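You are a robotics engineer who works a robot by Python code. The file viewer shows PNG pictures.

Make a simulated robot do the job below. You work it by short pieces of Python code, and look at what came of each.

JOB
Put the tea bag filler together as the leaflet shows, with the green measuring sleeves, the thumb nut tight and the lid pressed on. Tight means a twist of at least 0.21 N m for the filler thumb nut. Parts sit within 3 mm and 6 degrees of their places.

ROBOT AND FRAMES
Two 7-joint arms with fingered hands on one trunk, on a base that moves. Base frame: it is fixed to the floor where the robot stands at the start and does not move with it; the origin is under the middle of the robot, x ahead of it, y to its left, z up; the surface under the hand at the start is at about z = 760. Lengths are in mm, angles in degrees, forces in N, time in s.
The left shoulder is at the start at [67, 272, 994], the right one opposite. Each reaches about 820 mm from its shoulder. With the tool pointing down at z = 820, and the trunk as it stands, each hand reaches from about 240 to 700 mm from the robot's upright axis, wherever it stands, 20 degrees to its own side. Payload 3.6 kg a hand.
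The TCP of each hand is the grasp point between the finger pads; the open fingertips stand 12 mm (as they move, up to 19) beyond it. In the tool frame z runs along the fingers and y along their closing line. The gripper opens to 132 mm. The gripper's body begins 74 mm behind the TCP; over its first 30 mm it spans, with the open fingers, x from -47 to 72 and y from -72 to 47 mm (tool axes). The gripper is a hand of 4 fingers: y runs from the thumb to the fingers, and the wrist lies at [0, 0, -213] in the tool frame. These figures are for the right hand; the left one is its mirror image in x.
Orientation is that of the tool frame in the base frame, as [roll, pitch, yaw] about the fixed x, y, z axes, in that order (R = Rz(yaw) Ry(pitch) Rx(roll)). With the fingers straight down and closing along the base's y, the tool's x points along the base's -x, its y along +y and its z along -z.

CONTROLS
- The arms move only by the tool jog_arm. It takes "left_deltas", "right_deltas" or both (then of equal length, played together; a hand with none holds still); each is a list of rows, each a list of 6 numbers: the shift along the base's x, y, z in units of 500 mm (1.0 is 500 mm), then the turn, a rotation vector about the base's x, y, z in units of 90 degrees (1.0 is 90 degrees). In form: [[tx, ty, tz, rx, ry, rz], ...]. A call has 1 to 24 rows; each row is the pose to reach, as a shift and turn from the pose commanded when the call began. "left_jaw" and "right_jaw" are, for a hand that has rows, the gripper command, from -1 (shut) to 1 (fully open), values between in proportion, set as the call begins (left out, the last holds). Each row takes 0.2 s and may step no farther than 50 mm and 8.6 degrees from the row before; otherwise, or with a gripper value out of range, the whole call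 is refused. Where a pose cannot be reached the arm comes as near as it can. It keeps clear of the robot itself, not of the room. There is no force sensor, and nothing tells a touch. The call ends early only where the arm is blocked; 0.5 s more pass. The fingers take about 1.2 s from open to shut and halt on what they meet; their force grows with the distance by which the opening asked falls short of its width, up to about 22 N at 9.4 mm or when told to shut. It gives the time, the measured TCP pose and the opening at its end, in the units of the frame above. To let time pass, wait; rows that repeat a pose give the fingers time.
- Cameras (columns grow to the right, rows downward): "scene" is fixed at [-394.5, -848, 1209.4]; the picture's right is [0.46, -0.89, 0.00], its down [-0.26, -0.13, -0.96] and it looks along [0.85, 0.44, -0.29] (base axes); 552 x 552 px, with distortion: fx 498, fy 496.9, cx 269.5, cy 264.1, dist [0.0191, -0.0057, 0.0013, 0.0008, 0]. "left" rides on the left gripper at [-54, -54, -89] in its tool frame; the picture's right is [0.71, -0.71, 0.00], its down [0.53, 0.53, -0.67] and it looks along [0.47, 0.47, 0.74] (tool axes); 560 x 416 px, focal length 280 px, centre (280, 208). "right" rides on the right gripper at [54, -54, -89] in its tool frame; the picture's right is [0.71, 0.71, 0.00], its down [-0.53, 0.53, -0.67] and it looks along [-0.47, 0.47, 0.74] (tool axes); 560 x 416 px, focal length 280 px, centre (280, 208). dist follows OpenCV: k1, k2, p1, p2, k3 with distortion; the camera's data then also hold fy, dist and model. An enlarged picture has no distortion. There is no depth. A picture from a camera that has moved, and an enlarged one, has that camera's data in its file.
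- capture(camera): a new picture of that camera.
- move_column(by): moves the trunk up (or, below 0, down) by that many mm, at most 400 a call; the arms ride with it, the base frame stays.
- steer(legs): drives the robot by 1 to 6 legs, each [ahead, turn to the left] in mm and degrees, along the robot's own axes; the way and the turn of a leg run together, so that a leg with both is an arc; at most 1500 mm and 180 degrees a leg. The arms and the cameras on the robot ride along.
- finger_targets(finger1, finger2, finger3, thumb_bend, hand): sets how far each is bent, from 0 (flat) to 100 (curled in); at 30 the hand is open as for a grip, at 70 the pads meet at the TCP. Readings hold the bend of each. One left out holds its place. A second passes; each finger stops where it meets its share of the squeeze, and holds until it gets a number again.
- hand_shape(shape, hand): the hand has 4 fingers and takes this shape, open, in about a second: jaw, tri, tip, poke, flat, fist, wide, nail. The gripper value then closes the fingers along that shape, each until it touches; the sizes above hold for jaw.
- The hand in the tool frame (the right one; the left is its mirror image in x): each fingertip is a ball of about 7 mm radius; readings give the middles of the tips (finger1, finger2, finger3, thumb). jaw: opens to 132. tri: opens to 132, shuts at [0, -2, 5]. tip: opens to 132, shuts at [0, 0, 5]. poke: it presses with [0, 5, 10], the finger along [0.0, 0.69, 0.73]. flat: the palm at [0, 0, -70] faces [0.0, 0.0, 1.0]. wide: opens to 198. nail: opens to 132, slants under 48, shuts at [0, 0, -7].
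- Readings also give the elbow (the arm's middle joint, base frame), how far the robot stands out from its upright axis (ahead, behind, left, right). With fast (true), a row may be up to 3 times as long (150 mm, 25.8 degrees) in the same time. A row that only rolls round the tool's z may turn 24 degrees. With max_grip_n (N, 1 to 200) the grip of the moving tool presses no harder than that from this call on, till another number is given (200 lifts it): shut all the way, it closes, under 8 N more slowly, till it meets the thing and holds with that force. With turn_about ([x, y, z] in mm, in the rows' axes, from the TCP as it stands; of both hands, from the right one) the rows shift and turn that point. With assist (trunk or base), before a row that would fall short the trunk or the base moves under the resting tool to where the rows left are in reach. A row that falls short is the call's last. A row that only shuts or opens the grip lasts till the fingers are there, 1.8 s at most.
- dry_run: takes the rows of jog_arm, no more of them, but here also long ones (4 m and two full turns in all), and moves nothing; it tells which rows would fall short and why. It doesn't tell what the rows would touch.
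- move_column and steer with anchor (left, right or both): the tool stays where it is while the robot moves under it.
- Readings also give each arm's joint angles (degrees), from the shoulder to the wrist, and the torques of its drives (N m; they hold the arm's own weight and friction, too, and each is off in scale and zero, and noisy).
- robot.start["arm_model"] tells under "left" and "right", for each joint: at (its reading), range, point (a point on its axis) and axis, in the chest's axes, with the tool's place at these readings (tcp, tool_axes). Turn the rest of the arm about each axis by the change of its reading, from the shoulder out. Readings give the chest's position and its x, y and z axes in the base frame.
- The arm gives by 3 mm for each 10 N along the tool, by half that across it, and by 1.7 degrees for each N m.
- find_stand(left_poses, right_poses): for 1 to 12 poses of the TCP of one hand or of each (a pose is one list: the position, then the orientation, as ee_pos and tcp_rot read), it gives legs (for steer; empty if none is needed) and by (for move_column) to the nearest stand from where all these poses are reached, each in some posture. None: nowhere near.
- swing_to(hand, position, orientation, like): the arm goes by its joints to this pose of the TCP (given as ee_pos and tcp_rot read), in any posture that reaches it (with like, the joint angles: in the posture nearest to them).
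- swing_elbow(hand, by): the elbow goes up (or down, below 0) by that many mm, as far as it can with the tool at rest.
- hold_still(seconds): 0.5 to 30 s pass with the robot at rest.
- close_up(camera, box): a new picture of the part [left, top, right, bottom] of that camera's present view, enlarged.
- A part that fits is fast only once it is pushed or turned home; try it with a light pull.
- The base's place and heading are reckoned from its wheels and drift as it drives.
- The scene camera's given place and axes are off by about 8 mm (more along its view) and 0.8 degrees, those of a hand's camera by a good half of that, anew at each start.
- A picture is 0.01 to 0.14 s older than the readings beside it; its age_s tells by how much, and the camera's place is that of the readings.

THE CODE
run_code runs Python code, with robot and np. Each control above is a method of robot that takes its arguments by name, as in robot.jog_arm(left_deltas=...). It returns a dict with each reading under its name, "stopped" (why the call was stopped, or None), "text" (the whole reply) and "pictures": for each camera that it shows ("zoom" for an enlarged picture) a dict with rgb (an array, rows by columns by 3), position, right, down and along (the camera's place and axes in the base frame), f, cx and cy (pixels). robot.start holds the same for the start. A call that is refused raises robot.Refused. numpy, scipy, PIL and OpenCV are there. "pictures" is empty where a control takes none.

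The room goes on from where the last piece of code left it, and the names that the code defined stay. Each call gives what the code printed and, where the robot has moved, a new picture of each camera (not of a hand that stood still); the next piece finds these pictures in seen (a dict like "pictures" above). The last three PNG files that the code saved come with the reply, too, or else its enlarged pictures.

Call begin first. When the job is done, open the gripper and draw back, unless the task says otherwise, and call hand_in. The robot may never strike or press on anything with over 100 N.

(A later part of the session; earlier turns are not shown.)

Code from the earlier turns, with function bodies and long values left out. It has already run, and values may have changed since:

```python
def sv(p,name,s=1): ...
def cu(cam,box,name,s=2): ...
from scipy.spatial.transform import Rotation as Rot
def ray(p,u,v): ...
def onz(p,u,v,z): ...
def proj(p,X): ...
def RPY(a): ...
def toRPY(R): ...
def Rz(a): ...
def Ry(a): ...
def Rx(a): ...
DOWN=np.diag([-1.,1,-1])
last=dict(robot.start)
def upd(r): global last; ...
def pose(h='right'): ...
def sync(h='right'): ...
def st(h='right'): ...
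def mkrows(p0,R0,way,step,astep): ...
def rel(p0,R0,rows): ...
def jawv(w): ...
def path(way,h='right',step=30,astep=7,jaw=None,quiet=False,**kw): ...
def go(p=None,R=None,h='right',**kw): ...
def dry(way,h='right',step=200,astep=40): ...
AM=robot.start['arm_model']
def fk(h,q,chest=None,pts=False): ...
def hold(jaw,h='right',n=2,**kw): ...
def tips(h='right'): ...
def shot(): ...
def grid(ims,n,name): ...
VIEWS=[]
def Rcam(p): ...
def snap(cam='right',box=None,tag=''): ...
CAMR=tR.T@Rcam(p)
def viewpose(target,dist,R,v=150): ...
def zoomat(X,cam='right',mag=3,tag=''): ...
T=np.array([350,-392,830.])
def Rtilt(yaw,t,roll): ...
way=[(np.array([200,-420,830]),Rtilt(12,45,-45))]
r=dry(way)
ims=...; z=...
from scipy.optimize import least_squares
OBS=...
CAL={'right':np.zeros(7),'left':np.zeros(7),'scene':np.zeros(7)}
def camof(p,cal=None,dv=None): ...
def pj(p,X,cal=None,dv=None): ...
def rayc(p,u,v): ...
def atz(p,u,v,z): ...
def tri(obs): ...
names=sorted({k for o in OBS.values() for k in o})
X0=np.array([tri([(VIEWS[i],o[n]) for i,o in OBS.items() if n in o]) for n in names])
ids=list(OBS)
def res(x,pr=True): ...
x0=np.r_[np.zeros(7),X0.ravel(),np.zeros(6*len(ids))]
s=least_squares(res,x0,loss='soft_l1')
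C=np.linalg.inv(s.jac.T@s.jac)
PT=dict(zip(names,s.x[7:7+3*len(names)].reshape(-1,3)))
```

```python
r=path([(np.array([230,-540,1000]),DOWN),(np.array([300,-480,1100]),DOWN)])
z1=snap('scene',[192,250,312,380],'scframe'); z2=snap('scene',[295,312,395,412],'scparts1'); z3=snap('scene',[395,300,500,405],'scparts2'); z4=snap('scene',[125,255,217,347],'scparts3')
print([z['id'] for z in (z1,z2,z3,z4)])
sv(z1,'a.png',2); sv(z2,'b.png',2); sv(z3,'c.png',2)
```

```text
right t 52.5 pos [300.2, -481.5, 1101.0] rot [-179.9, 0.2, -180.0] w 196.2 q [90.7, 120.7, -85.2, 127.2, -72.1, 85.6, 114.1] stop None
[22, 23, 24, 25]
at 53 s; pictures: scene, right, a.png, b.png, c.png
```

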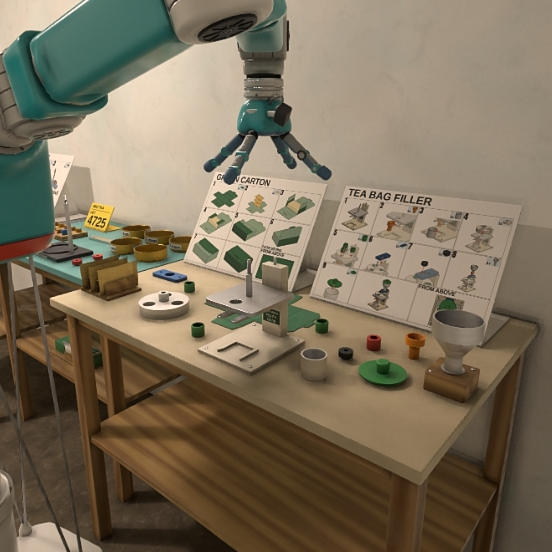

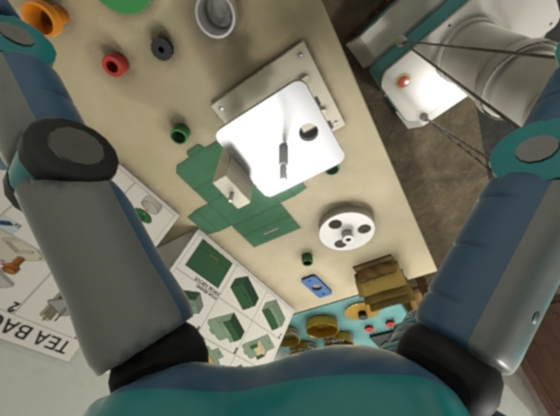

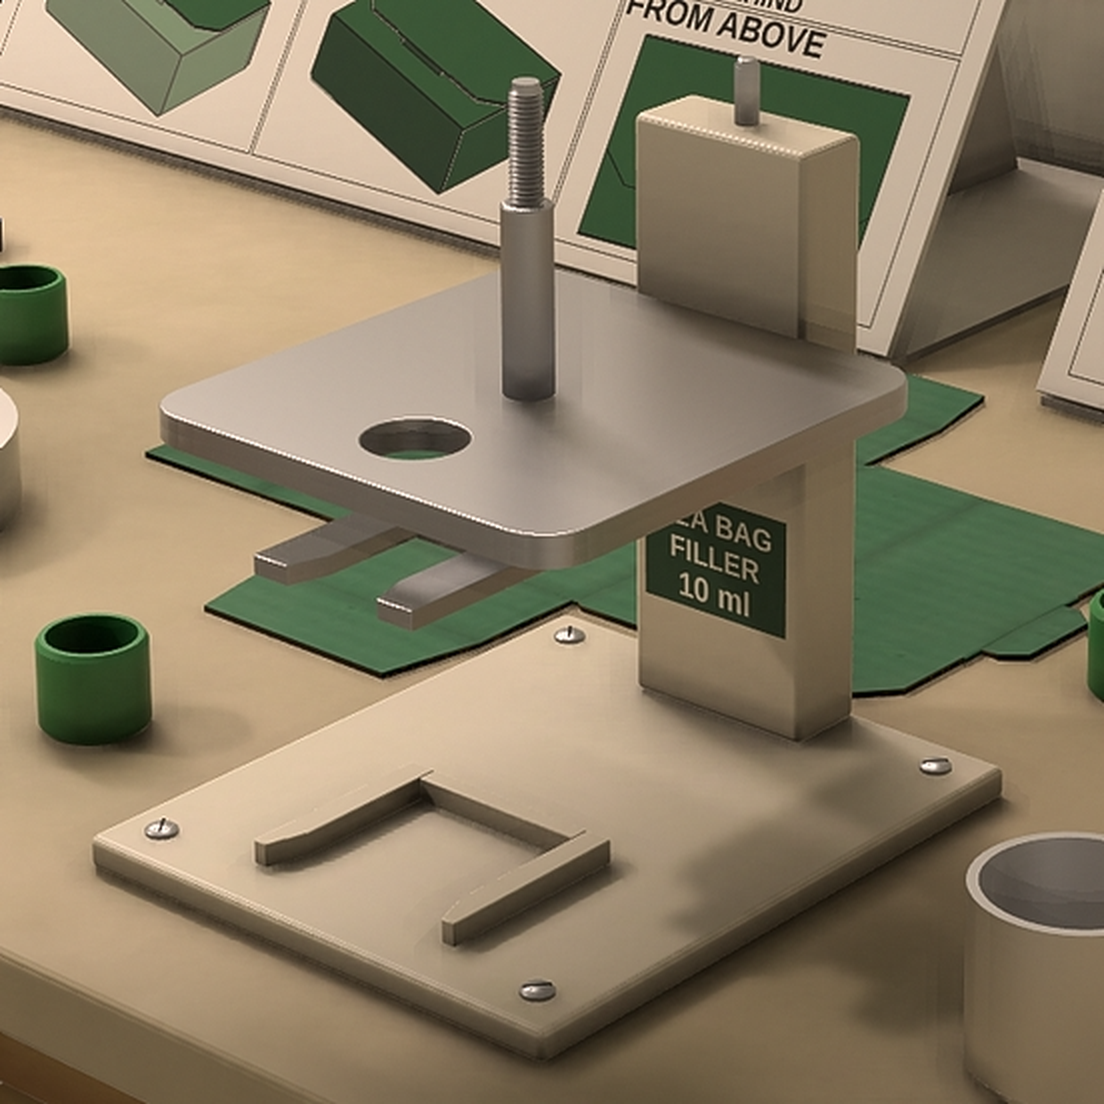

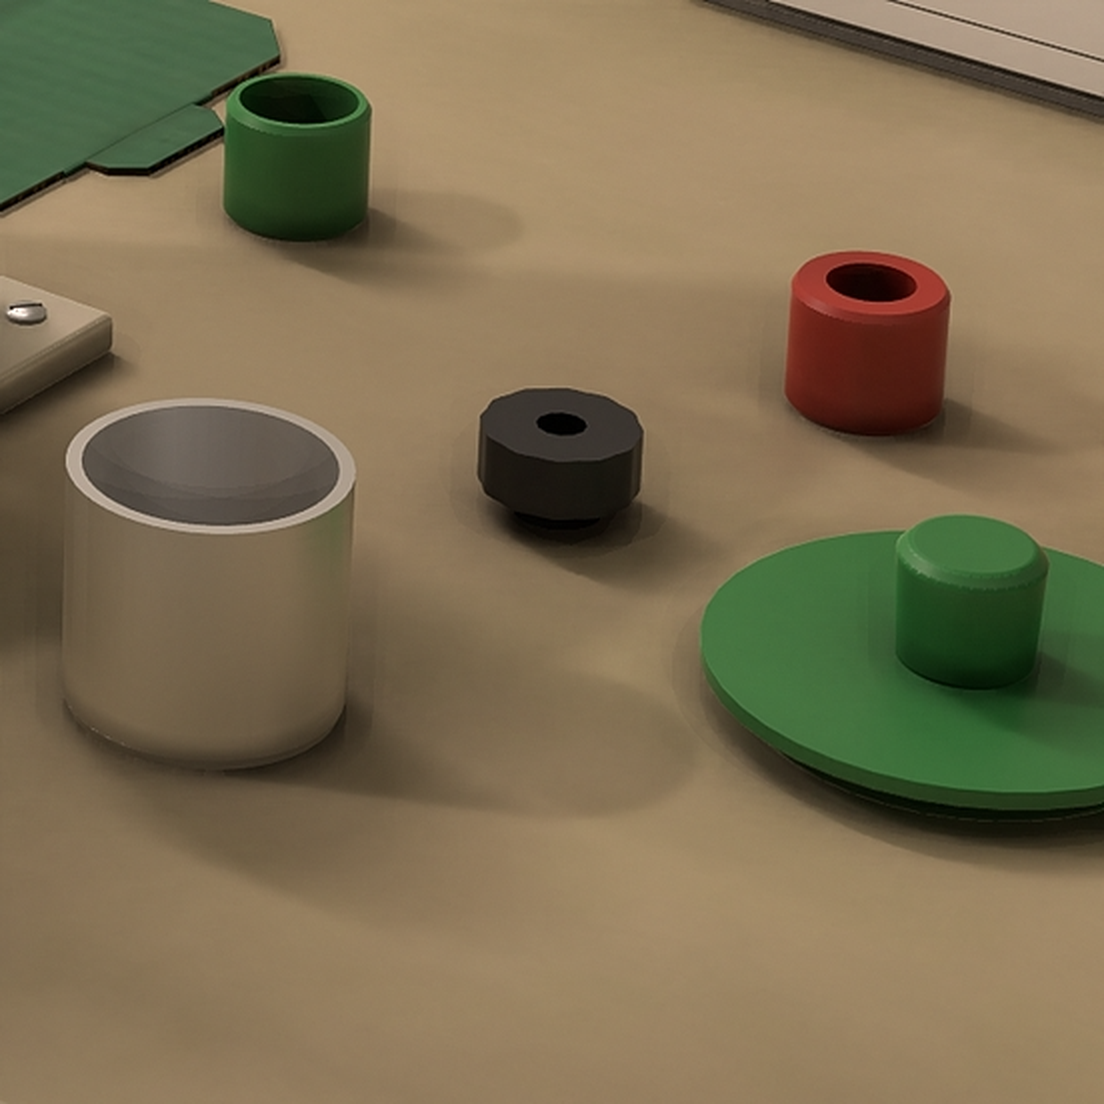

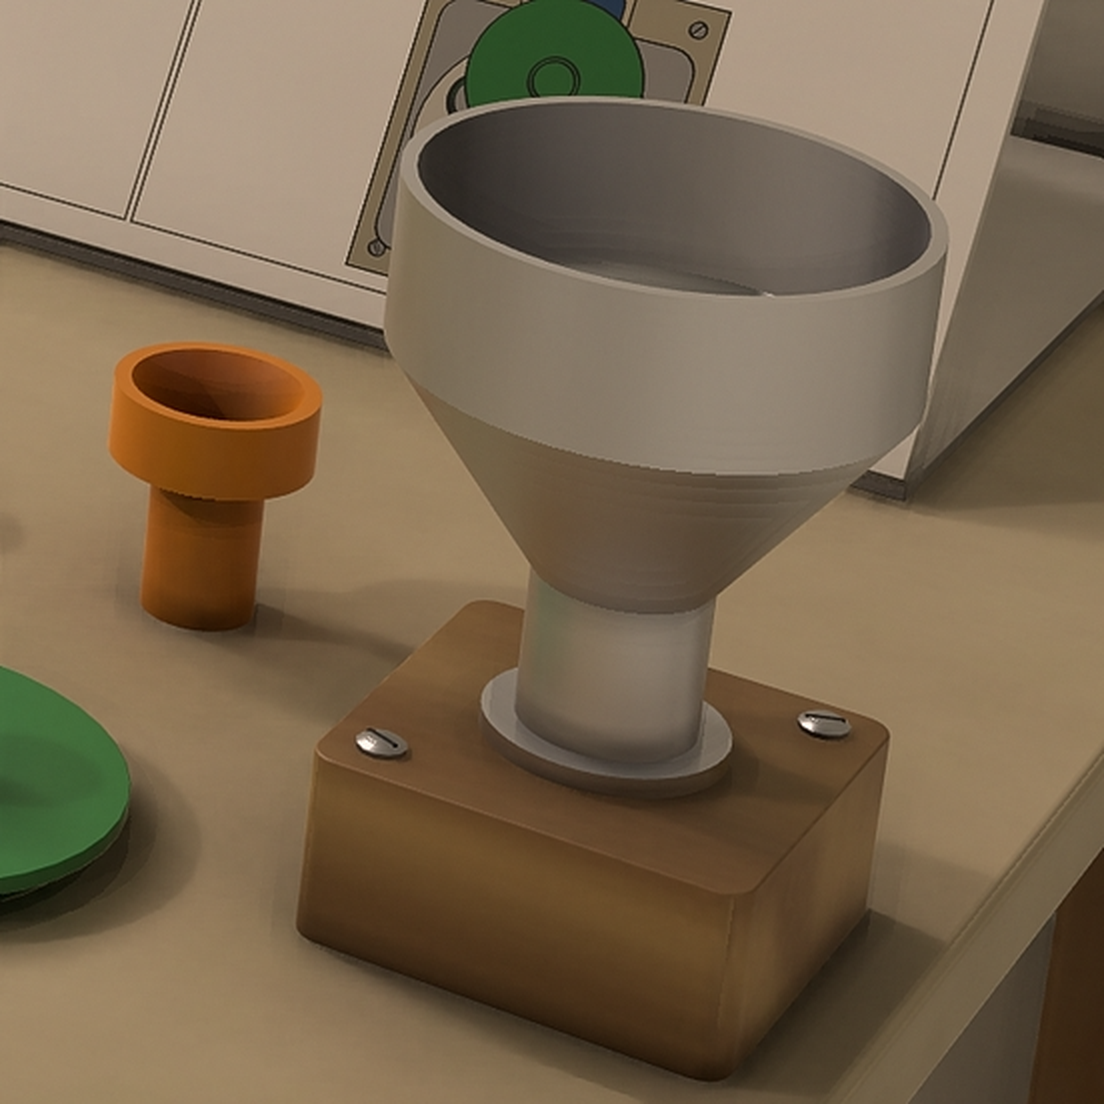

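```python
ims=[]
T=np.array([420,-420,850.])
for (yaw,t) in ((-10,-35),(40,-35),(90,-35),(90,25),(150,20)):
    R=Rtilt(yaw,t,-45)
    P,R=viewpose(T,340,R,v=208 if t<0 else 60)
    if P[2]<1035: P[2]=1035
    print(yaw,t,P); r=dry([(P,R)],step=40,astep=10)
    if 'every row' in r['text']:
        go(P,R); p,z=zoomat(T,mag=2,tag='tilt'); ims.append(z['rgb']); print(z['id'])
grid(ims,3,'a.png')
```

```text
-10 -35 [ 391.   -415.13 1070.82]
every row is in reach
right fingertips at the last pose, as now bent (base frame): [[354.0, -335.0, 1128.0], [473.0, -355.0, 1044.0], [448.0, -500.0, 1044.0], [329.0, -480.0, 1128.0]]
right t 55.1 pos [388.9, -415.7, 1071.8] rot [-153.5, -24.1, 119.6] w 196.2 q [95.9, 78.7, -102.3, 88.2, -52.9, 103.9, 167.9] stop None
27
40 -35 [ 397.63 -439.08 1070.82]
every row is in reach
right fingertips at the last pose, as now bent (base frame): [[312.0, -416.0, 1128.0], [404.0, -338.0, 1044.0], [499.0, -451.0, 1044.0], [407.0, -529.0, 1128.0]]
right t 57.1 pos [396.8, -440.5, 1072.1] rot [-153.7, -23.8, 169.9] w 196.2 q [104.0, 75.2, -109.2, 99.9, -73.3, 104.3, 131.8] stop None
29
90 -35 [ 420.24 -449.4  1070.82]
every row is in reach
right fingertips at the last pose, as now bent (base frame): [[347.0, -501.0, 1128.0], [346.0, -380.0, 1044.0], [493.0, -380.0, 1044.0], [494.0, -500.0, 1128.0]]
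right t 59.1 pos [421.5, -450.3, 1071.2] rot [-153.8, -23.8, -139.9] w 196.2 q [107.6, 81.1, -110.1, 118.7, -97.4, 95.8, 98.5] stop None
31
90 25 [ 419.68 -527.39 1065.64]
every row is in reach
right fingertips at the last pose, as now bent (base frame): [[346.0, -603.0, 1051.0], [346.0, -470.0, 1113.0], [493.0, -469.0, 1114.0], [493.0, -603.0, 1052.0]]
right t 62.0 pos [421.1, -528.8, 1066.9] rot [161.7, 17.7, -137.7] w 196.2 q [91.1, 99.6, -103.3, 82.1, -45.0, 79.7, 35.3] stop None
33
150 20 [ 496.21 -464.37 1074.18]
every row is in reach
right fingertips at the last pose, as now bent (base frame): [[525.0, -567.0, 1066.0], [405.0, -498.0, 1117.0], [478.0, -370.0, 1117.0], [598.0, -439.0, 1067.0]]
right t 64.3 pos [495.7, -466.8, 1077.0] rot [165.6, 14.4, -76.8] w 196.2 q [93.7, 72.8, -99.5, 63.5, -56.2, 97.6, -9.3] stop None
35
at 64 s; pictures: scene, right, a.png
```

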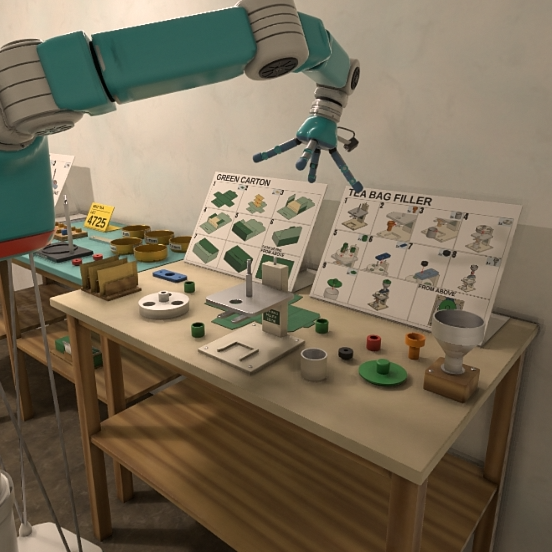

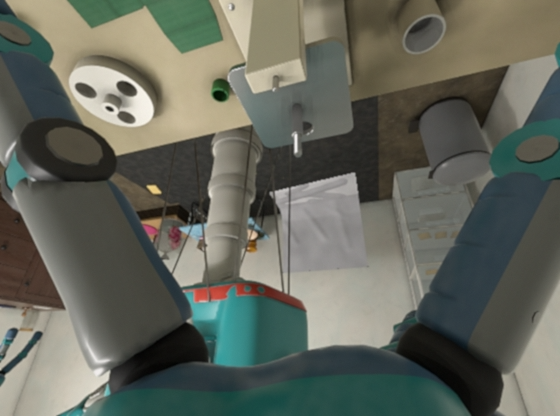

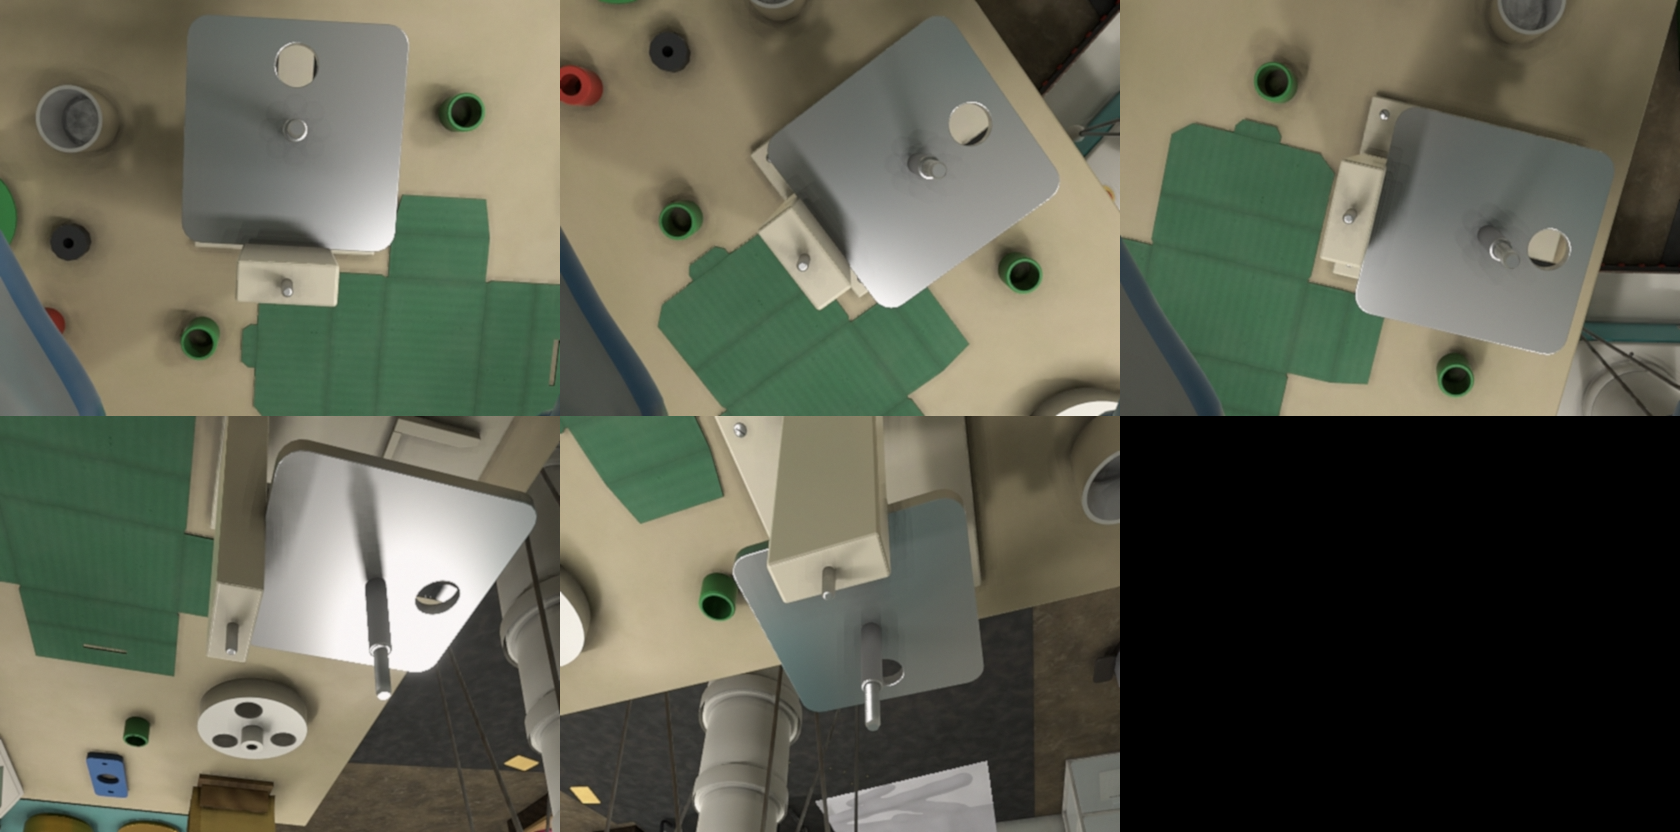

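```python
OBS[27]=dict(post=(296,130),hole=(296,64.5),pin=(287,290),g2=(463.5,111.5),g1=(199,341),cup=(67,118.5),nut=(69,243),cBR=(238,300),cBL=(336,305))
OBS[29]=dict(post=(375,168),hole=(410,123),pin=(243,265),g2=(462,274.5),g1=(119,220),nut=(107.5,51),red=(13,85),cBR=(199,233),cBL=(259,309))
OBS[31]=dict(post=(389,256),hole=(429,247),pin=(229,217),g1=(154,82),g2=(336,379),sBR=(264,114))
OBS[33]=dict(post=(384,278),hole=(437,180),pin=(232,235))
OBS[35]=dict(post=(312,308),pin=(267,180),g2=(158,189),sBL=(180,14),cFL=(224,186),cFR=(329,159),cBL=(209,150),cBR=(319,118))
h2=lambda d:{k:(v[0]/2,v[1]/2) for k,v in d.items()}
OBS[22]=h2(dict(post=(525,82),hole=(415,438),pin=(746,60),g2=(93,637),sFL=(161,828),sFR=(537,990),sBL=(569,634),sBR=(935,765),cFL=(637,115),cFR=(801,156),cBR=(859,137),cBL=(692,96)))
OBS[23]=h2(dict(g1=(299,99),red=(871,283),nut=(561,424),cup=(210,465),knob=(972,542),sBR=(26,312)))
OBS[24]=h2(dict(spout=(218,382)))
ids=list(OBS); X0=np.array([PT[n] for n in names])
def res(x,pr=True):
    cal={'right':x[:7],'scene':x[7:14]};X=x[14:14+3*len(names)].reshape(-1,3);DV=x[14+3*len(names):].reshape(-1,6);r=[]
    for j,i in enumerate(ids):
        o=OBS[i];p=VIEWS[i]; r+=list((pj(p,X[[names.index(n) for n in o]],cal[p['cam']],DV[j] if p['cam']!='scene' else None)+0.0-np.array(list(o.values()))).ravel()/1.0)
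    if pr: r+=list(x[:7]/[4,4,4,.5,.5,.5,.3])+list(x[7:14]/[8,8,12,.8,.8,.8,.5])+list((DV/[.3,.3,.3,.08,.08,.08]).ravel())
    return np.array(r)
x0=np.r_[CAL['right'],np.zeros(7),X0.ravel(),np.zeros(6*len(ids))]
s=least_squares(res,x0,loss='soft_l1'); print('after',np.sqrt(np.mean(res(s.x,False)**2)))
C=np.linalg.inv(s.jac.T@s.jac); print(s.x[:14],np.sqrt(np.diag(C))[:14],sep='\n')
PT=dict(zip(names,s.x[14:14+3*len(names)].reshape(-1,3)))
for n in names: print(n,PT[n])
print(np.abs(s.x[14+3*len(names):].reshape(-1,6)).max(0)); CAL['right']=s.x[:7].copy(); CAL['scene']=s.x[7:14].copy()
print('cam offset in tool',CAMR@CAL['right'][:3])
```

```text
after 1.0041206409326082
[-4.18  0.25 -3.62  0.17 -0.01 -0.3  -0.06  3.68  0.99 -3.88 -0.1  -0.28 -0.07 -0.1 ]
[0.4  0.62 1.04 0.09 0.09 0.1  0.25 3.06 4.04 4.68 0.24 0.18 0.1  0.47]
cBL [ 463.88 -403.49  915.65]
cBR [ 453.28 -452.27  915.57]
cFL [ 444.44 -398.88  914.71]
cFR [ 432.99 -448.86  914.91]
cup [ 337.68 -559.4   800.68]
g1 [ 516.72 -503.75  781.51]
g2 [ 379.11 -282.6   782.21]
hole [ 337.05 -401.63  870.5 ]
knob [ 393.15 -667.68  787.27]
nut [ 426.38 -588.2   774.66]
pin [ 448.44 -425.66  931.37]
post [ 373.74 -409.74  943.09]
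red [ 489.32 -623.79  781.92]
sBL [ 462.67 -369.15  767.6 ]
sBR [ 437.24 -482.64  767.36]
sFL [ 324.85 -338.77  767.79]
sFR [ 299.23 -452.53  767.89]
spout [ 487.71 -702.    802.98]
[0.33 0.26 0.29 0.17 0.27 0.08]
cam offset in tool [-1.39 -4.53 -2.87]
at 64 s; pictures: none, as the robot has not moved
```

```python
FO=np.array([373.75,-409.65,0]); FY=-12.3
def W(u,w,z): return FO+Rz(FY)@np.array([u,w,z],float)
def L(X): return Rz(-FY)@(np.array(X)-FO)
for n in ('post','hole','pin','cBL','cBR','cFL','cFR','sBL','sBR','sFL','sFR'): print(n,L(PT[n]))
p=VIEWS[22]
def sym(a,b):
    s=least_squares(lambda x:(pj(p,[W(x[0],x[1],x[2]),W(x[0],-x[1],x[2])])-np.array([a,b])/2).ravel(),[-60,20,830]); return s.x,np.round(s.cost,2)
print('fork outer top',sym((255,556),(412,611)),'inner top',sym((288,568),(377,598)),'outer bottom',sym((255,574),(412,629)))
print('fork taper end',sym((345,548),(412,571)))
print('guide outer',sym((255,842),(455,925)),'inner',sym((266,848),(443,919)),'bottom',sym((255,862),(455,946)))
print('guide back inner',sym((421,779),(570,840)))
print('base',sym((94,840),(545,1036)),'bottom',sym((94,864),(545,1060)))
for n,uv,z in (('plate front',(350,479),870.5),('plate front2',(480,526),870.5),('plate right',(700,479),870.5),('plate left',(350,325),870.5),('plate back',(620,285),870.5),('hole l',(359,438),870.5),('hole r',(471,438),870.5),('post base',(528,394),870.5),('guide taper',(312,831),771),('guide back out',(610,843),771),('baseBR',(1001,770),765)):
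    print(n,L(atz(p,uv[0]/2,uv[1]/2,z)))
def zat(p,uv,xy):
    o,d=rayc(p,*uv); t=((np.array(xy[:2])-o[:2])@d[:2])/(d[:2]@d[:2]); return (o+t*d)[2]
print('plate bottom',zat(p,(350/2,513/2),atz(p,175,479/2,870.5)),'shoulder',zat(p,(526/2,205/2),FO),'pin base',zat(p,(746/2,121/2),PT['pin']))
def wid(p,a,b,X):
    o,d1=rayc(p,a[0]/2,a[1]/2);o,d2=rayc(p,b[0]/2,b[1]/2); return 2*np.linalg.norm(X-o)*np.sin(np.arccos(d1@d2)/2)
print('post',wid(p,(500,220),(553,220),W(0,0,915)),'thread',wid(p,(509,140),(543,140),W(0,0,930)),'pin',wid(p,(734,90),(759,90),PT['pin']),'sleeve',wid(p,(35,650),(151,650),PT['g2']))
p=VIEWS[23]
print('g1',wid(p,(224,115),(372,115),PT['g1']),'nut',wid(p,(479,430),(644,430),PT['nut']),'cup',wid(p,(66,463),(356,469),PT['cup']),'knob',wid(p,(896,560),(1048,565),PT['knob']))
print('cup bottom',zat(p,(204/2,698/2),PT['cup']),'g1 bottom',zat(p,(297/2,211/2),PT['g1']),'nut body bottom',zat(p,(559/2,481/2),PT['nut']),'lid top',zat(p,(967/2,650/2),PT['knob']))
p=VIEWS[24]
print('spout',wid(p,(114,372),(323,394),PT['spout']),'stem',wid(p,(146,545),(261,555),PT['spout']-[0,0,30]),'head bottom',zat(p,(212/2,460/2),PT['spout']),'bottom',zat(p,(198/2,607/2),PT['spout']))
hp=tri([(VIEWS[24],(674/2,196/2)),(VIEWS[17],(120,120))]); print('hopper top',hp)
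print('hopper',wid(p,(401,160),(948,232),hp),'neck',wid(p,(524,630),(711,655),hp-[0,0,75]),'collar',wid(p,(481,700),(733,738),hp-[0,0,90]),'cyl bottom',zat(p,(656/2,368/2),hp),'cone bottom',zat(p,(623/2,575/2),hp),'collar top',zat(p,(607/2,719/2),hp))
```

```text
post [  0.01  -0.09 943.09]
hole [-37.56   0.02 870.5 ]
pin [ 76.39   0.27 931.37]
cBL [ 86.75  25.22 915.65]
cBR [ 86.78 -24.7  915.57]
cFL [ 66.77  25.58 914.71]
cFR [ 66.23 -25.69 914.91]
sBL [ 78.25  58.51 767.6 ]
sBR [ 77.58 -57.79 767.36]
sFL [-62.88  58.84 767.79]
sFR [-63.67 -57.77 767.89]
fork outer top (array([-63.98,  23.56, 845.38]), np.float64(0.08)) inner top (array([-64.02,  13.3 , 845.44]), np.float64(0.19)) outer bottom (array([-64.13,  23.56, 841.23]), np.float64(0.17))
fork taper end (array([-49.71,  10.08, 846.19]), np.float64(0.01))
guide outer (array([-60.17,  30.73, 772.33]), np.float64(0.01)) inner (array([-60.19,  27.07, 772.3 ]), np.float64(0.41)) bottom (array([-60.35,  30.79, 767.37]), np.float64(0.0))
guide back inner (array([-13.88,  23.24, 772.52]), np.float64(0.42))
base (array([-74.14,  69.33, 765.54]), np.float64(0.16)) bottom (array([-74.35,  69.32, 759.78]), np.float64(0.01))
plate front [-62.97  -5.2  870.5 ]
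plate front2 [-64.3  -43.99 870.5 ]
plate right [-15.35 -62.54 870.5 ]
plate left [  5.82  61.89 870.5 ]
plate back [ 67.6   31.56 870.5 ]
hole l [-44.67   9.91 870.5 ]
hole r [-29.05  -8.9  870.5 ]
post base [ -1.14  -0.51 870.5 ]
guide taper [-46.29  26.54 771.  ]
guide back out [ -7.47 -29.47 771.  ]
baseBR [ 89.35 -68.45 765.  ]
plate bottom 862.7025221207937 shoulder 914.778938736205 pin base 915.9803092028295
post 11.729755664071112 thread 7.489724324277842 pin 5.842714366323517 sleeve 28.139981212736753
g1 28.251648976899904 nut 27.99474981640032 cup 45.86988541456359 knob 23.615720036018953
cup bottom 759.0470127620846 g1 bottom 759.197119835537 nut body bottom 763.5975900855019 lid top 768.1375811225678
spout 35.92541485605638 stem 19.93378626723486 head bottom 787.7661404019187 bottom 758.4259518224655
hopper top [ 400.84 -779.31  886.32]
hopper 78.74154695469366 neck 27.717650037242453 collar 37.625609807011905 cyl bottom 859.5967717527772 cone bottom 823.8345004077385 collar top 798.5946440042173
at 64 s; pictures: none, as the robot has not moved
```

```python
print('tri',end=' ')
r=go(np.array([300,-500,1080]),Rz(27+0)@DOWN)
upd(robot.hand_shape(shape='jaw',hand='right'))
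def ft(h='right',**k):
    r=upd(robot.finger_targets(hand=h,**k)); tips(h); return r
ims=[];FV=[]
def shot():
    p=snap('scene',[205,95,325,215]); ims.append(p['rgb']); FV.append(p)
ft(finger1=20,finger3=20,finger2=100,thumb_bend=0);shot()
ft(finger2=85,thumb_bend=15);shot()
ft(finger2=70,thumb_bend=30);shot()
ft(finger2=62,thumb_bend=62);shot()
ft(finger2=45,thumb_bend=45);shot()
ft(finger2=0,thumb_bend=100);shot()
grid(ims,3,'a.png')
```

```text
tri right t 67.2 pos [300.0, -501.2, 1079.7] rot [-179.9, 0.4, -152.9] w 196.2 q [98.6, 121.9, -98.3, 125.7, -76.4, 83.0, 83.5] stop None
fingers w 113.8 bend [20.0, 58.0, 20.0, 3.0] tips [[83.0, -0.7, -0.2], [-0.6, 24.9, 7.1], [-82.6, 0.7, 0.0], [-0.2, -97.6, -13.0]]
fingers w 108.2 bend [20.0, 85.0, 20.0, 19.0] tips [[83.0, -0.7, -0.2], [0.1, -10.8, -14.9], [-82.6, 0.7, 0.0], [0.8, -90.8, -5.0]]
fingers w 95.4 bend [20.0, 71.0, 20.0, 32.0] tips [[83.0, -0.7, -0.2], [0.4, 5.2, 4.6], [-82.6, 0.7, 0.0], [-0.3, -72.6, 4.9]]
fingers w 70.4 bend [20.0, 62.0, 20.0, 62.0] tips [[83.0, -0.7, -0.2], [0.5, 18.6, 4.9], [-82.6, 0.7, 0.0], [0.2, -20.9, 6.0]]
fingers w 80.9 bend [20.0, 46.0, 20.0, 45.0] tips [[83.0, -0.7, -0.2], [-0.2, 45.6, 5.5], [-82.6, 0.7, 0.0], [0.4, -47.8, 5.1]]
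fingers w 70.2 bend [20.0, 19.0, 20.0, 88.0] tips [[83.0, -0.7, -0.2], [0.0, 83.4, -4.0], [-82.6, 0.7, 0.0], [0.1, 11.9, -16.2]]
at 75 s; pictures: scene, right, a.png
```

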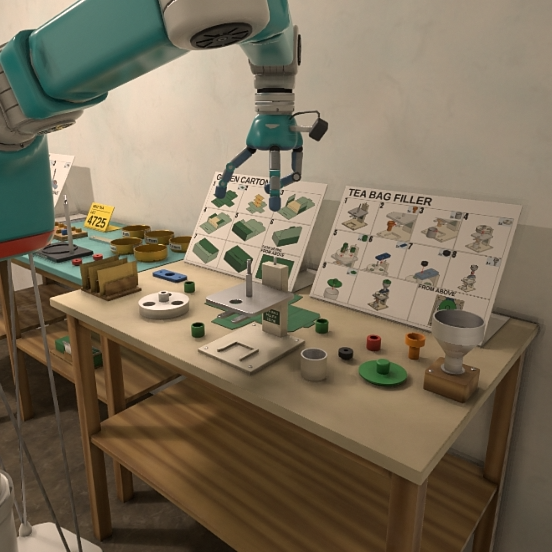

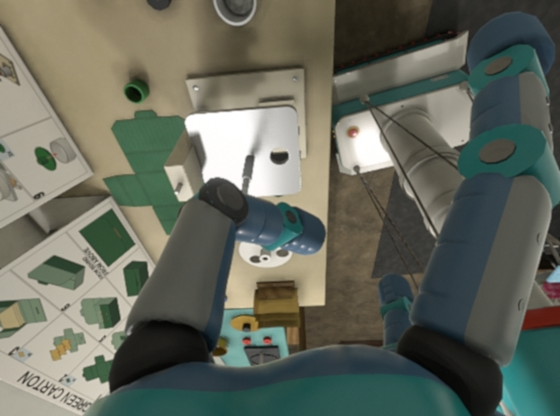

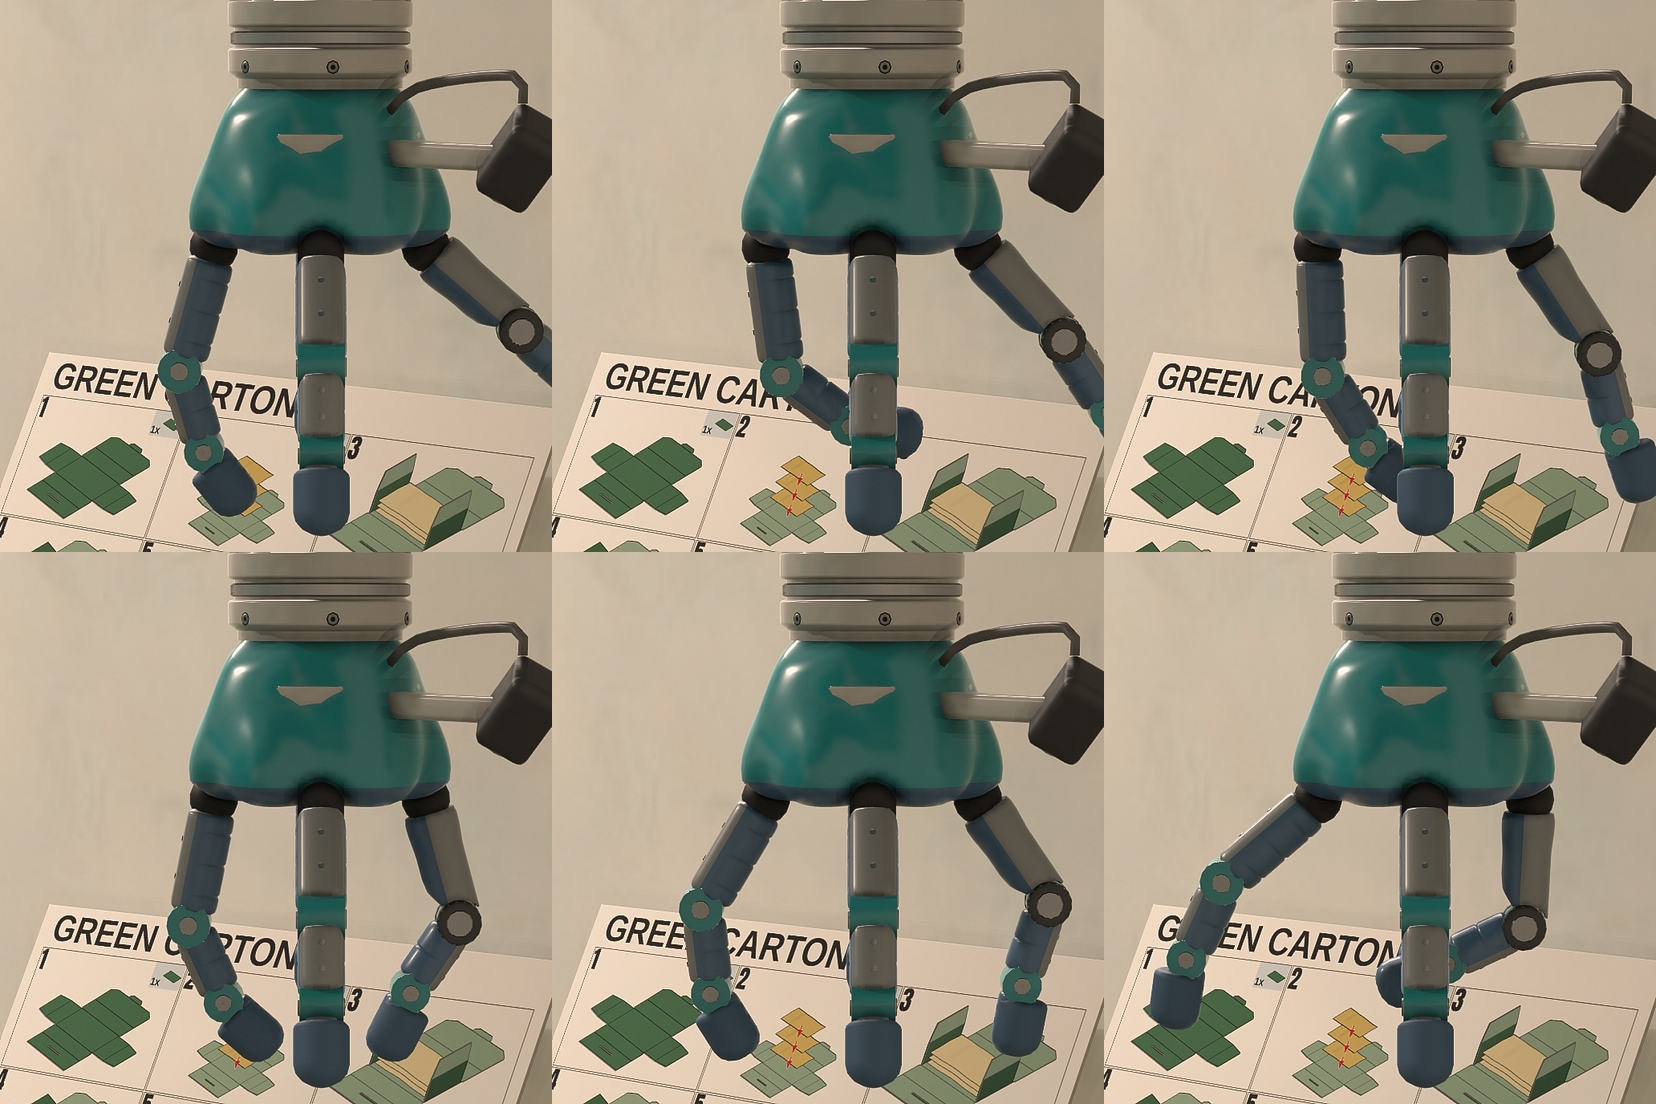

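```python
ims=[]
ft(finger2=45,thumb_bend=45);ft(finger2=45,thumb_bend=45)
r=go(R=Rz(117)@DOWN)
ft(finger1=100,finger3=100);ft(finger1=100,finger3=100);ft(finger1=100,finger3=100);shot()
ft(finger1=100,finger3=0);ft(finger1=100,finger3=0);ft(finger1=100,finger3=0);shot()
upd(robot.hand_shape(shape='poke',hand='right'));upd(robot.hold_still(seconds=1));tips()
ft(finger2=50,thumb_bend=50);ft(finger2=50,thumb_bend=50);shot()
grid(ims,3,'a.png')
```

```text
fingers w 73.6 bend [20.0, 44.0, 20.0, 54.0] tips [[83.0, -0.7, -0.2], [-0.1, 49.4, 4.8], [-82.6, 0.7, 0.0], [-0.1, -31.7, 4.6]]
fingers w 80.9 bend [20.0, 45.0, 20.0, 45.0] tips [[83.0, -0.7, -0.2], [-0.1, 49.4, 4.8], [-82.6, 0.7, 0.0], [0.3, -47.9, 4.8]]
right t 80.6 pos [300.1, -499.8, 1080.9] rot [179.8, 0.4, -62.6] w 80.9 q [100.2, 121.4, -99.5, 125.1, -76.1, 84.0, -6.6] stop None
fingers w 45.9 bend [50.0, 45.0, 50.0, 44.0] tips [[37.2, 0.0, 10.5], [-0.1, 49.4, 4.8], [-37.6, 0.9, 9.8], [0.3, -47.9, 4.8]]
fingers w 33.9 bend [74.0, 45.0, 74.0, 45.0] tips [[4.2, -0.3, -1.8], [-0.1, 49.4, 4.8], [-3.3, -0.2, -1.8], [0.3, -47.9, 4.8]]
fingers w 33.7 bend [74.0, 45.0, 74.0, 45.0] tips [[3.8, -0.3, -3.3], [-0.1, 49.4, 4.8], [-4.2, -0.9, -2.9], [0.3, -47.9, 4.8]]
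fingers w 47.3 bend [95.0, 45.0, 45.0, 45.0] tips [[-17.9, -0.7, -30.5], [-0.1, 49.4, 4.8], [-47.9, -0.1, 8.8], [0.3, -47.9, 4.8]]
fingers w 52.8 bend [100.0, 45.0, 9.0, 45.0] tips [[-17.0, 0.6, -39.0], [-0.1, 49.4, 4.8], [-93.8, -0.4, -7.9], [0.3, -47.9, 4.8]]
fingers w 52.8 bend [100.0, 45.0, 2.0, 45.0] tips [[-17.0, 0.6, -39.0], [-0.1, 49.4, 4.8], [-97.6, 0.4, -10.5], [0.3, -47.9, 4.8]]
poke w 0.0 bend [76.0, 77.0, 76.0, 90.0] tips [[18.5, -0.1, -27.5], [0.2, 19.3, -27.6], [-20.2, -0.1, -27.0], [-0.1, 0.1, 6.0]]
fingers w 39.9 bend [76.0, 72.0, 76.0, 33.0] tips [[18.5, -0.1, -27.5], [-0.1, 18.8, -14.4], [-20.2, -0.1, -27.0], [-0.5, -36.1, 9.0]]
fingers w 34.5 bend [76.0, 57.0, 76.0, 43.0] tips [[18.5, -0.1, -27.5], [0.0, 29.4, -0.8], [-20.2, -0.1, -27.0], [-0.4, -35.3, 2.7]]
at 93 s; pictures: scene, right, a.png
```

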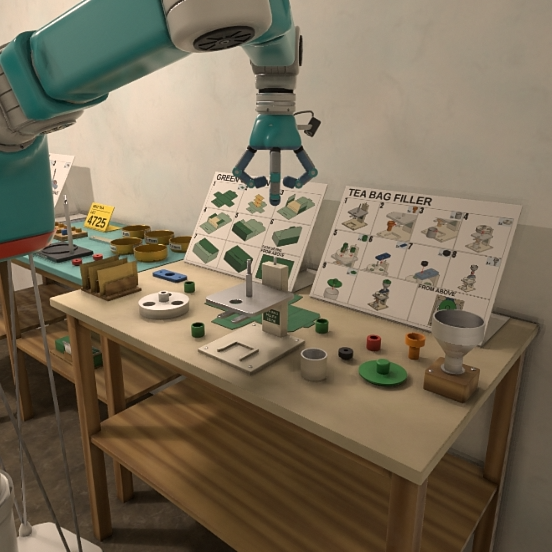

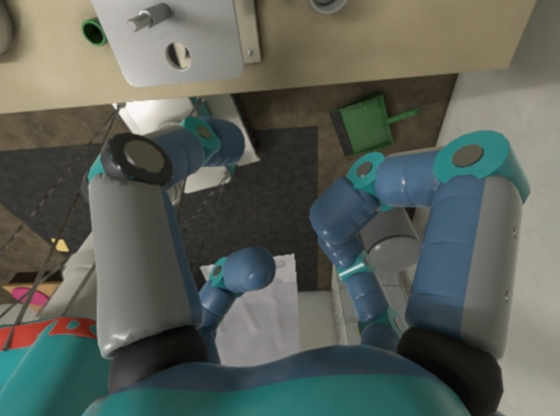

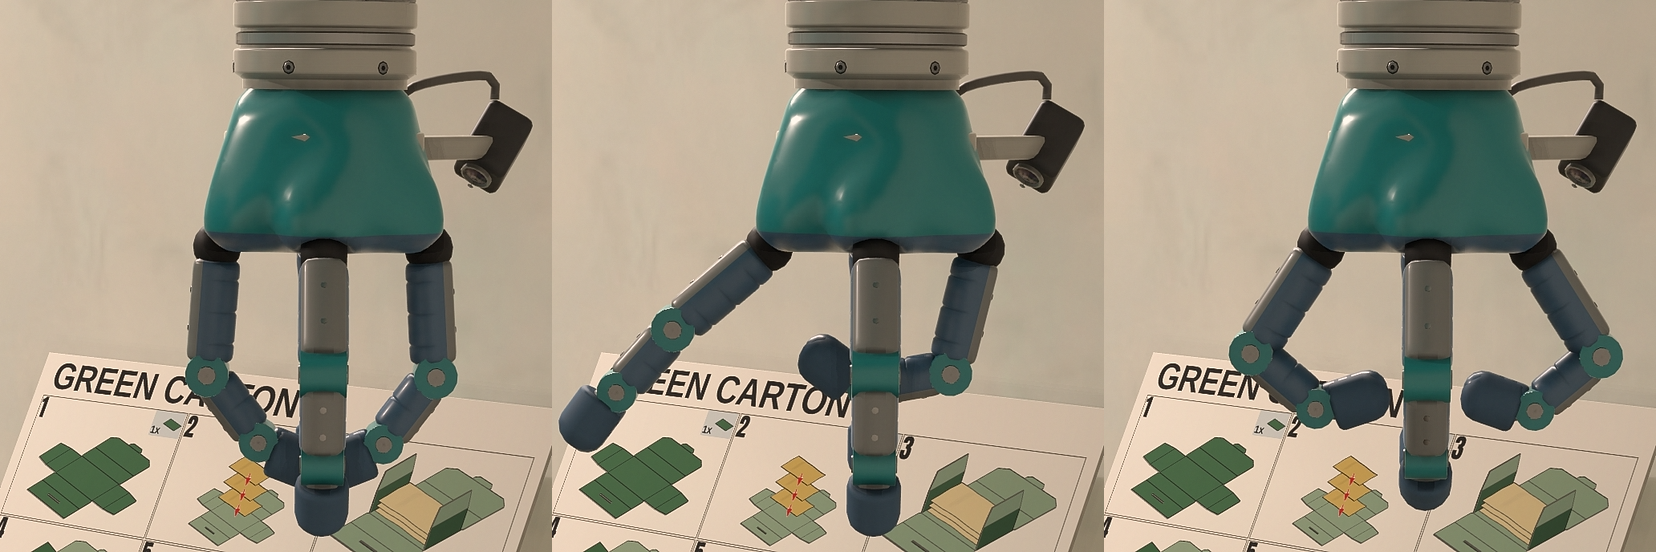

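```python
upd(robot.hand_shape(shape='jaw',hand='right')); upd(robot.hold_still(seconds=1)); tips()
def chestnow(): return np.array(last['chest position']),np.array(last['chest axes']).T
def baseR(): return Rz(last['robot x, y, heading'][2])
SAG=1.22
def fkc(h,q,chest=None,base=None):
    p,R,P=fk(h,q,chest,True)
    b=last['robot x, y, heading'] if base is None else base
    S_=Rz(b[2])@Ry(SAG)@Rz(-b[2]); o=np.array([b[0],b[1],0])
    return o+S_@(p-o),S_@R,[o+S_@(x-o) for x in P]
p_,R_,_=fkc('right',last['right_joint angles']); print(p_,pose()[0],toRPY(R_),last['right_tcp_rot'])
p_,R_,_=fkc('left',last['left_joint angles']); print(p_,pose('left')[0],toRPY(R_),last['left_tcp_rot'])
CH0=chestnow()
def ik(h,P,R,q0,base=(0,0,0),dz=0,wq=0.02):
    rg=np.array(AM[h]['range']); B=Rz(base[2]); ch=(B@(CH0[0]+[0,0,dz])+[base[0],base[1],0],B@CH0[1])
    mid=rg.mean(1);half=(rg[:,1]-rg[:,0])/2
    def f(q):
        p,Rr,_=fkc(h,q,ch,base)
        return np.r_[p-P,Rot.from_matrix(Rr@R.T).as_rotvec()*200,wq*50*((q-mid)/half)**3]
    s=least_squares(f,np.clip(q0,rg[:,0]+1.5,rg[:,1]-1.5),bounds=(rg[:,0]+1,rg[:,1]-1),max_nfev=40)
    return s.x,np.linalg.norm(s.fun[:6]),fkc(h,s.x,ch,base)[2][3]
q0=np.array([80,100,-100,110,-80,60,100.])
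tasks=dict(spoutpick=(PT['spout']-[0,0,5],DOWN),cuppick=(PT['cup'],Rtilt(0,35,0)),nut=(PT['nut'],DOWN),g1=(PT['g1'],DOWN),g2=(PT['g2'],DOWN),hop=(hp,DOWN),lid=(PT['knob'],DOWN),
 top=(W(37,0,1080),DOWN),ins=(W(-42,0,828),Rtilt(FY,70,0)),pre=(W(-110,0,828),Rtilt(FY,70,0)),regr=(W(-52,-45,884),Rtilt(FY,70,0)),cuppl=(W(-70,0,800),Rtilt(FY,35,0)),disc=(np.array([455,-128,800.]),DOWN),g3=(np.array([595,-100,780.]),DOWN),blue=(np.array([645,5,770.]),DOWN))
for base,dz in (((0,0,0),0),((-100,-150,0),-60),((-60,-220,-12),-60),((-120,-150,0),-150)):
    print('base',base,dz)
    for n,(P,R) in tasks.items():
        q,e,el=ik('right',P,R,q0,base,dz); print('  ',n,np.round(q),round(e,1),np.round(el))
```

```text
jaw w 131.0 bend [30.0, 30.0, 30.0, 31.0] tips [[73.0, -0.4, 4.9], [0.7, 72.9, 4.8], [-72.8, 0.2, 5.2], [-0.3, -72.4, 4.6]]
[ 306.   -498.5  1079.52] [ 300.1 -499.9 1080.9] [179.9    0.33 -62.78] [-179.9, 0.4, -62.8]
[ 333.13  335.51 1098.6 ] [ 327.3  333.9 1101.1] [-179.52    0.48  179.87] [-179.6, 0.7, 179.9]
base (0, 0, 0) 0
   spoutpick [ 54.  55. -94.  11. -51.  62.  50.] 20.1 [ 276. -489. 1114.]
   cuppick [ 17.  98. -77. 108. -31. -16.  36.] 0.0 [  88. -593. 1233.]
   nut [ 49.  76. -88.  69. -77.  48.  89.] 0.0 [ 208. -556. 1175.]
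   g1 [ 54.  61. -80.  60. -86.  59.  98.] 0.0 [ 267. -508. 1142.]
   g2 [  57.   61.  -91.  112. -117.   61.  160.] 0.0 [ 273. -505. 1146.]
   hop [ 54.  69. -98.  11. -43.  73.  38.] 6.6 [ 238. -535. 1159.]
   lid [ 46.  79. -90.  59. -64.  49.  70.] 0.0 [ 191. -565. 1180.]
   top [ 89.  97. -84. 115. -75.  83. 126.] 0.0 [ 161. -564. 1320.]
   ins [  2.  71. -73. 124. -56. -76.  32.] 0.0 [  65. -568. 1087.]
   pre [-12.  69. -70. 127. -67. -77.  30.] 0.0 [  10. -562. 1081.]
   regr [ 100.  144. -146.  141. -163.   18.  154.] 125.4 [ -92. -540. 1267.]
   cuppl [ -28.   -2.   17.  132. -163.   70.   79.] 9.7 [ -83. -271.  930.]
   disc [  64.   34.  -83.   91. -111.   73.  162.] 0.0 [ 345. -378. 1109.]
   g3 [ 73.   5. -86.  22. -90.  66. 121.] 0.0 [ 354. -213. 1108.]
   blue [  76.   -7. -100.   11.  -76.   55.  123.] 59.1 [ 332. -150. 1108.]
base (-100, -150, 0) -60
   spoutpick [ 67.  44. -86.  11. -70.  73.  68.] 2.0 [ 238. -571. 1086.]
   cuppick [  12.   79.  -41.  122. -149.   50.  152.] 0.0 [   9. -732. 1082.]
   nut [ 62.  64. -82.  74. -89.  64. 112.] 0.0 [ 177. -659. 1116.]
   g1 [ 71.  41. -85.  44. -84.  68. 106.] 0.0 [ 250. -551. 1097.]
   g2 [  76.   37.  -91.   90. -100.   68.  161.] 0.0 [ 264. -523. 1109.]
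   hop [ 66.  78. -82.  55. -74.  74.  78.] 0.0 [ 133. -696. 1172.]
   lid [ 60.  74. -85.  74. -83.  60. 102.] 0.0 [ 140. -690. 1140.]
   top [ 113.   65. -100.   94.  -64.   82.  135.] 0.0 [ 188. -602. 1318.]
   ins [ -28.  -22.   -2.  123. -163.   23.   56.] 32.5 [-154. -309.  885.]
   pre [ -45.  -22.  -13.  129. -163.   16.   54.] 23.9 [-219. -293.  926.]
   regr [  26.   67.  -44.  143. -163.   85.  171.] 89.5 [  71. -701. 1043.]
   cuppl [  26.   50.  -53.  132. -163.   93.  171.] 13.0 [  91. -644.  967.]
   disc [ 85.   0. -93.  35. -82.  71. 140.] 0.0 [ 259. -321. 1104.]
   g3 [ 83.  -8. -96.  11. -77.  55. 124.] 88.3 [ 238. -287. 1083.]
   blue [ 83. -12. -93.  11. -84.  44. 131.] 161.6 [ 224. -265. 1080.]
base (-60, -220, -12) -60
   spoutpick [ 73.  36. -84.  33. -82.  71.  88.] 0.0 [ 215. -662. 1099.]
   cuppick [  30.   59.  -54.  124. -155.   67.  150.] 0.1 [  22. -772. 1009.]
   nut [ 71.  45. -88.  74. -93.  66. 122.] 0.0 [ 188. -702. 1107.]
   g1 [ 78.  18. -88.  34. -85.  70. 109.] 0.0 [ 250. -563. 1089.]
   g2 [ 85.  11. -96.  75. -93.  66. 160.] 0.0 [ 260. -519. 1113.]
   hop [ 77.  66. -87.  68. -79.  73.  94.] 0.0 [ 122. -769. 1177.]
   lid [ 68.  57. -85.  79. -92.  66. 115.] 0.0 [ 143. -750. 1120.]
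   top [118.  42. -98.  86. -59.  79. 139.] 0.0 [ 202. -616. 1331.]
   ins [  48.   28.  -96.  119.  -27. -104.   13.] 0.1 [ 146. -642.  959.]
   pre [ 23.  25. -85. 125. -49. -99.  -7.] 0.1 [  29. -630.  882.]
   regr [  50.   45.  -65.  140. -163.  100.  171.] 95.9 [ 132. -718. 1020.]
   cuppl [  40.   29.  -67.  123. -163.  100.  171.] 20.3 [ 121. -652.  943.]
   disc [ 89. -22. -90.  22. -85.  67. 138.] 33.6 [ 212. -347. 1096.]
   g3 [ 86. -22. -90.  13. -87.  50. 131.] 129.2 [ 211. -350. 1085.]
   blue [ 86. -22. -90.  19. -91.  39. 138.] 210.3 [ 211. -350. 1084.]
base (-120, -150, 0) -150
   spoutpick [ 76.  47. -88.  11. -71.  81.  69.] 3.7 [ 226. -569. 1044.]
   cuppick [  43.   94.  -64.  128. -135.   47.  158.] 0.1 [  18. -733. 1096.]
   nut [ 74.  68. -86.  75. -82.  71. 111.] 0.0 [ 161. -658. 1079.]
   g1 [ 81.  43. -88.  44. -78.  76. 105.] 0.0 [ 238. -548. 1060.]
   g2 [ 91.  40. -97.  91. -84.  67. 157.] 0.0 [ 249. -516. 1106.]
   hop [ 80.  77. -89.  47. -72.  84.  75.] 0.0 [ 130. -680. 1121.]
   lid [ 69.  77. -83.  75. -80.  71. 101.] 0.0 [ 119. -691. 1089.]
   top [ 123.   60. -104.   78.  -56.   92.  126.] 0.0 [ 165. -569. 1265.]
   ins [  40.   59.  -50.  141. -163.   96.  171.] 75.4 [ 111. -667.  951.]
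   pre [  42.   50.  -54.  143. -163.  111.  171.] 97.3 [ 137. -629.  923.]
   regr [  39.   63.  -45.  143. -163.   98.  171.] 64.0 [ 101. -681.  967.]
   cuppl [  31.   46.  -42.  138. -157.  107.  166.] 0.0 [  97. -628.  881.]
   disc [ 95.   3. -93.  34. -74.  78. 138.] 0.0 [ 244. -319. 1067.]
   g3 [ 91.  -5. -92.  11. -76.  62. 123.] 88.1 [ 226. -286. 1036.]
   blue [ 90. -10. -84.  11. -87.  50. 129.] 159.2 [ 212. -263. 1028.]
at 95 s; pictures: scene, right
```

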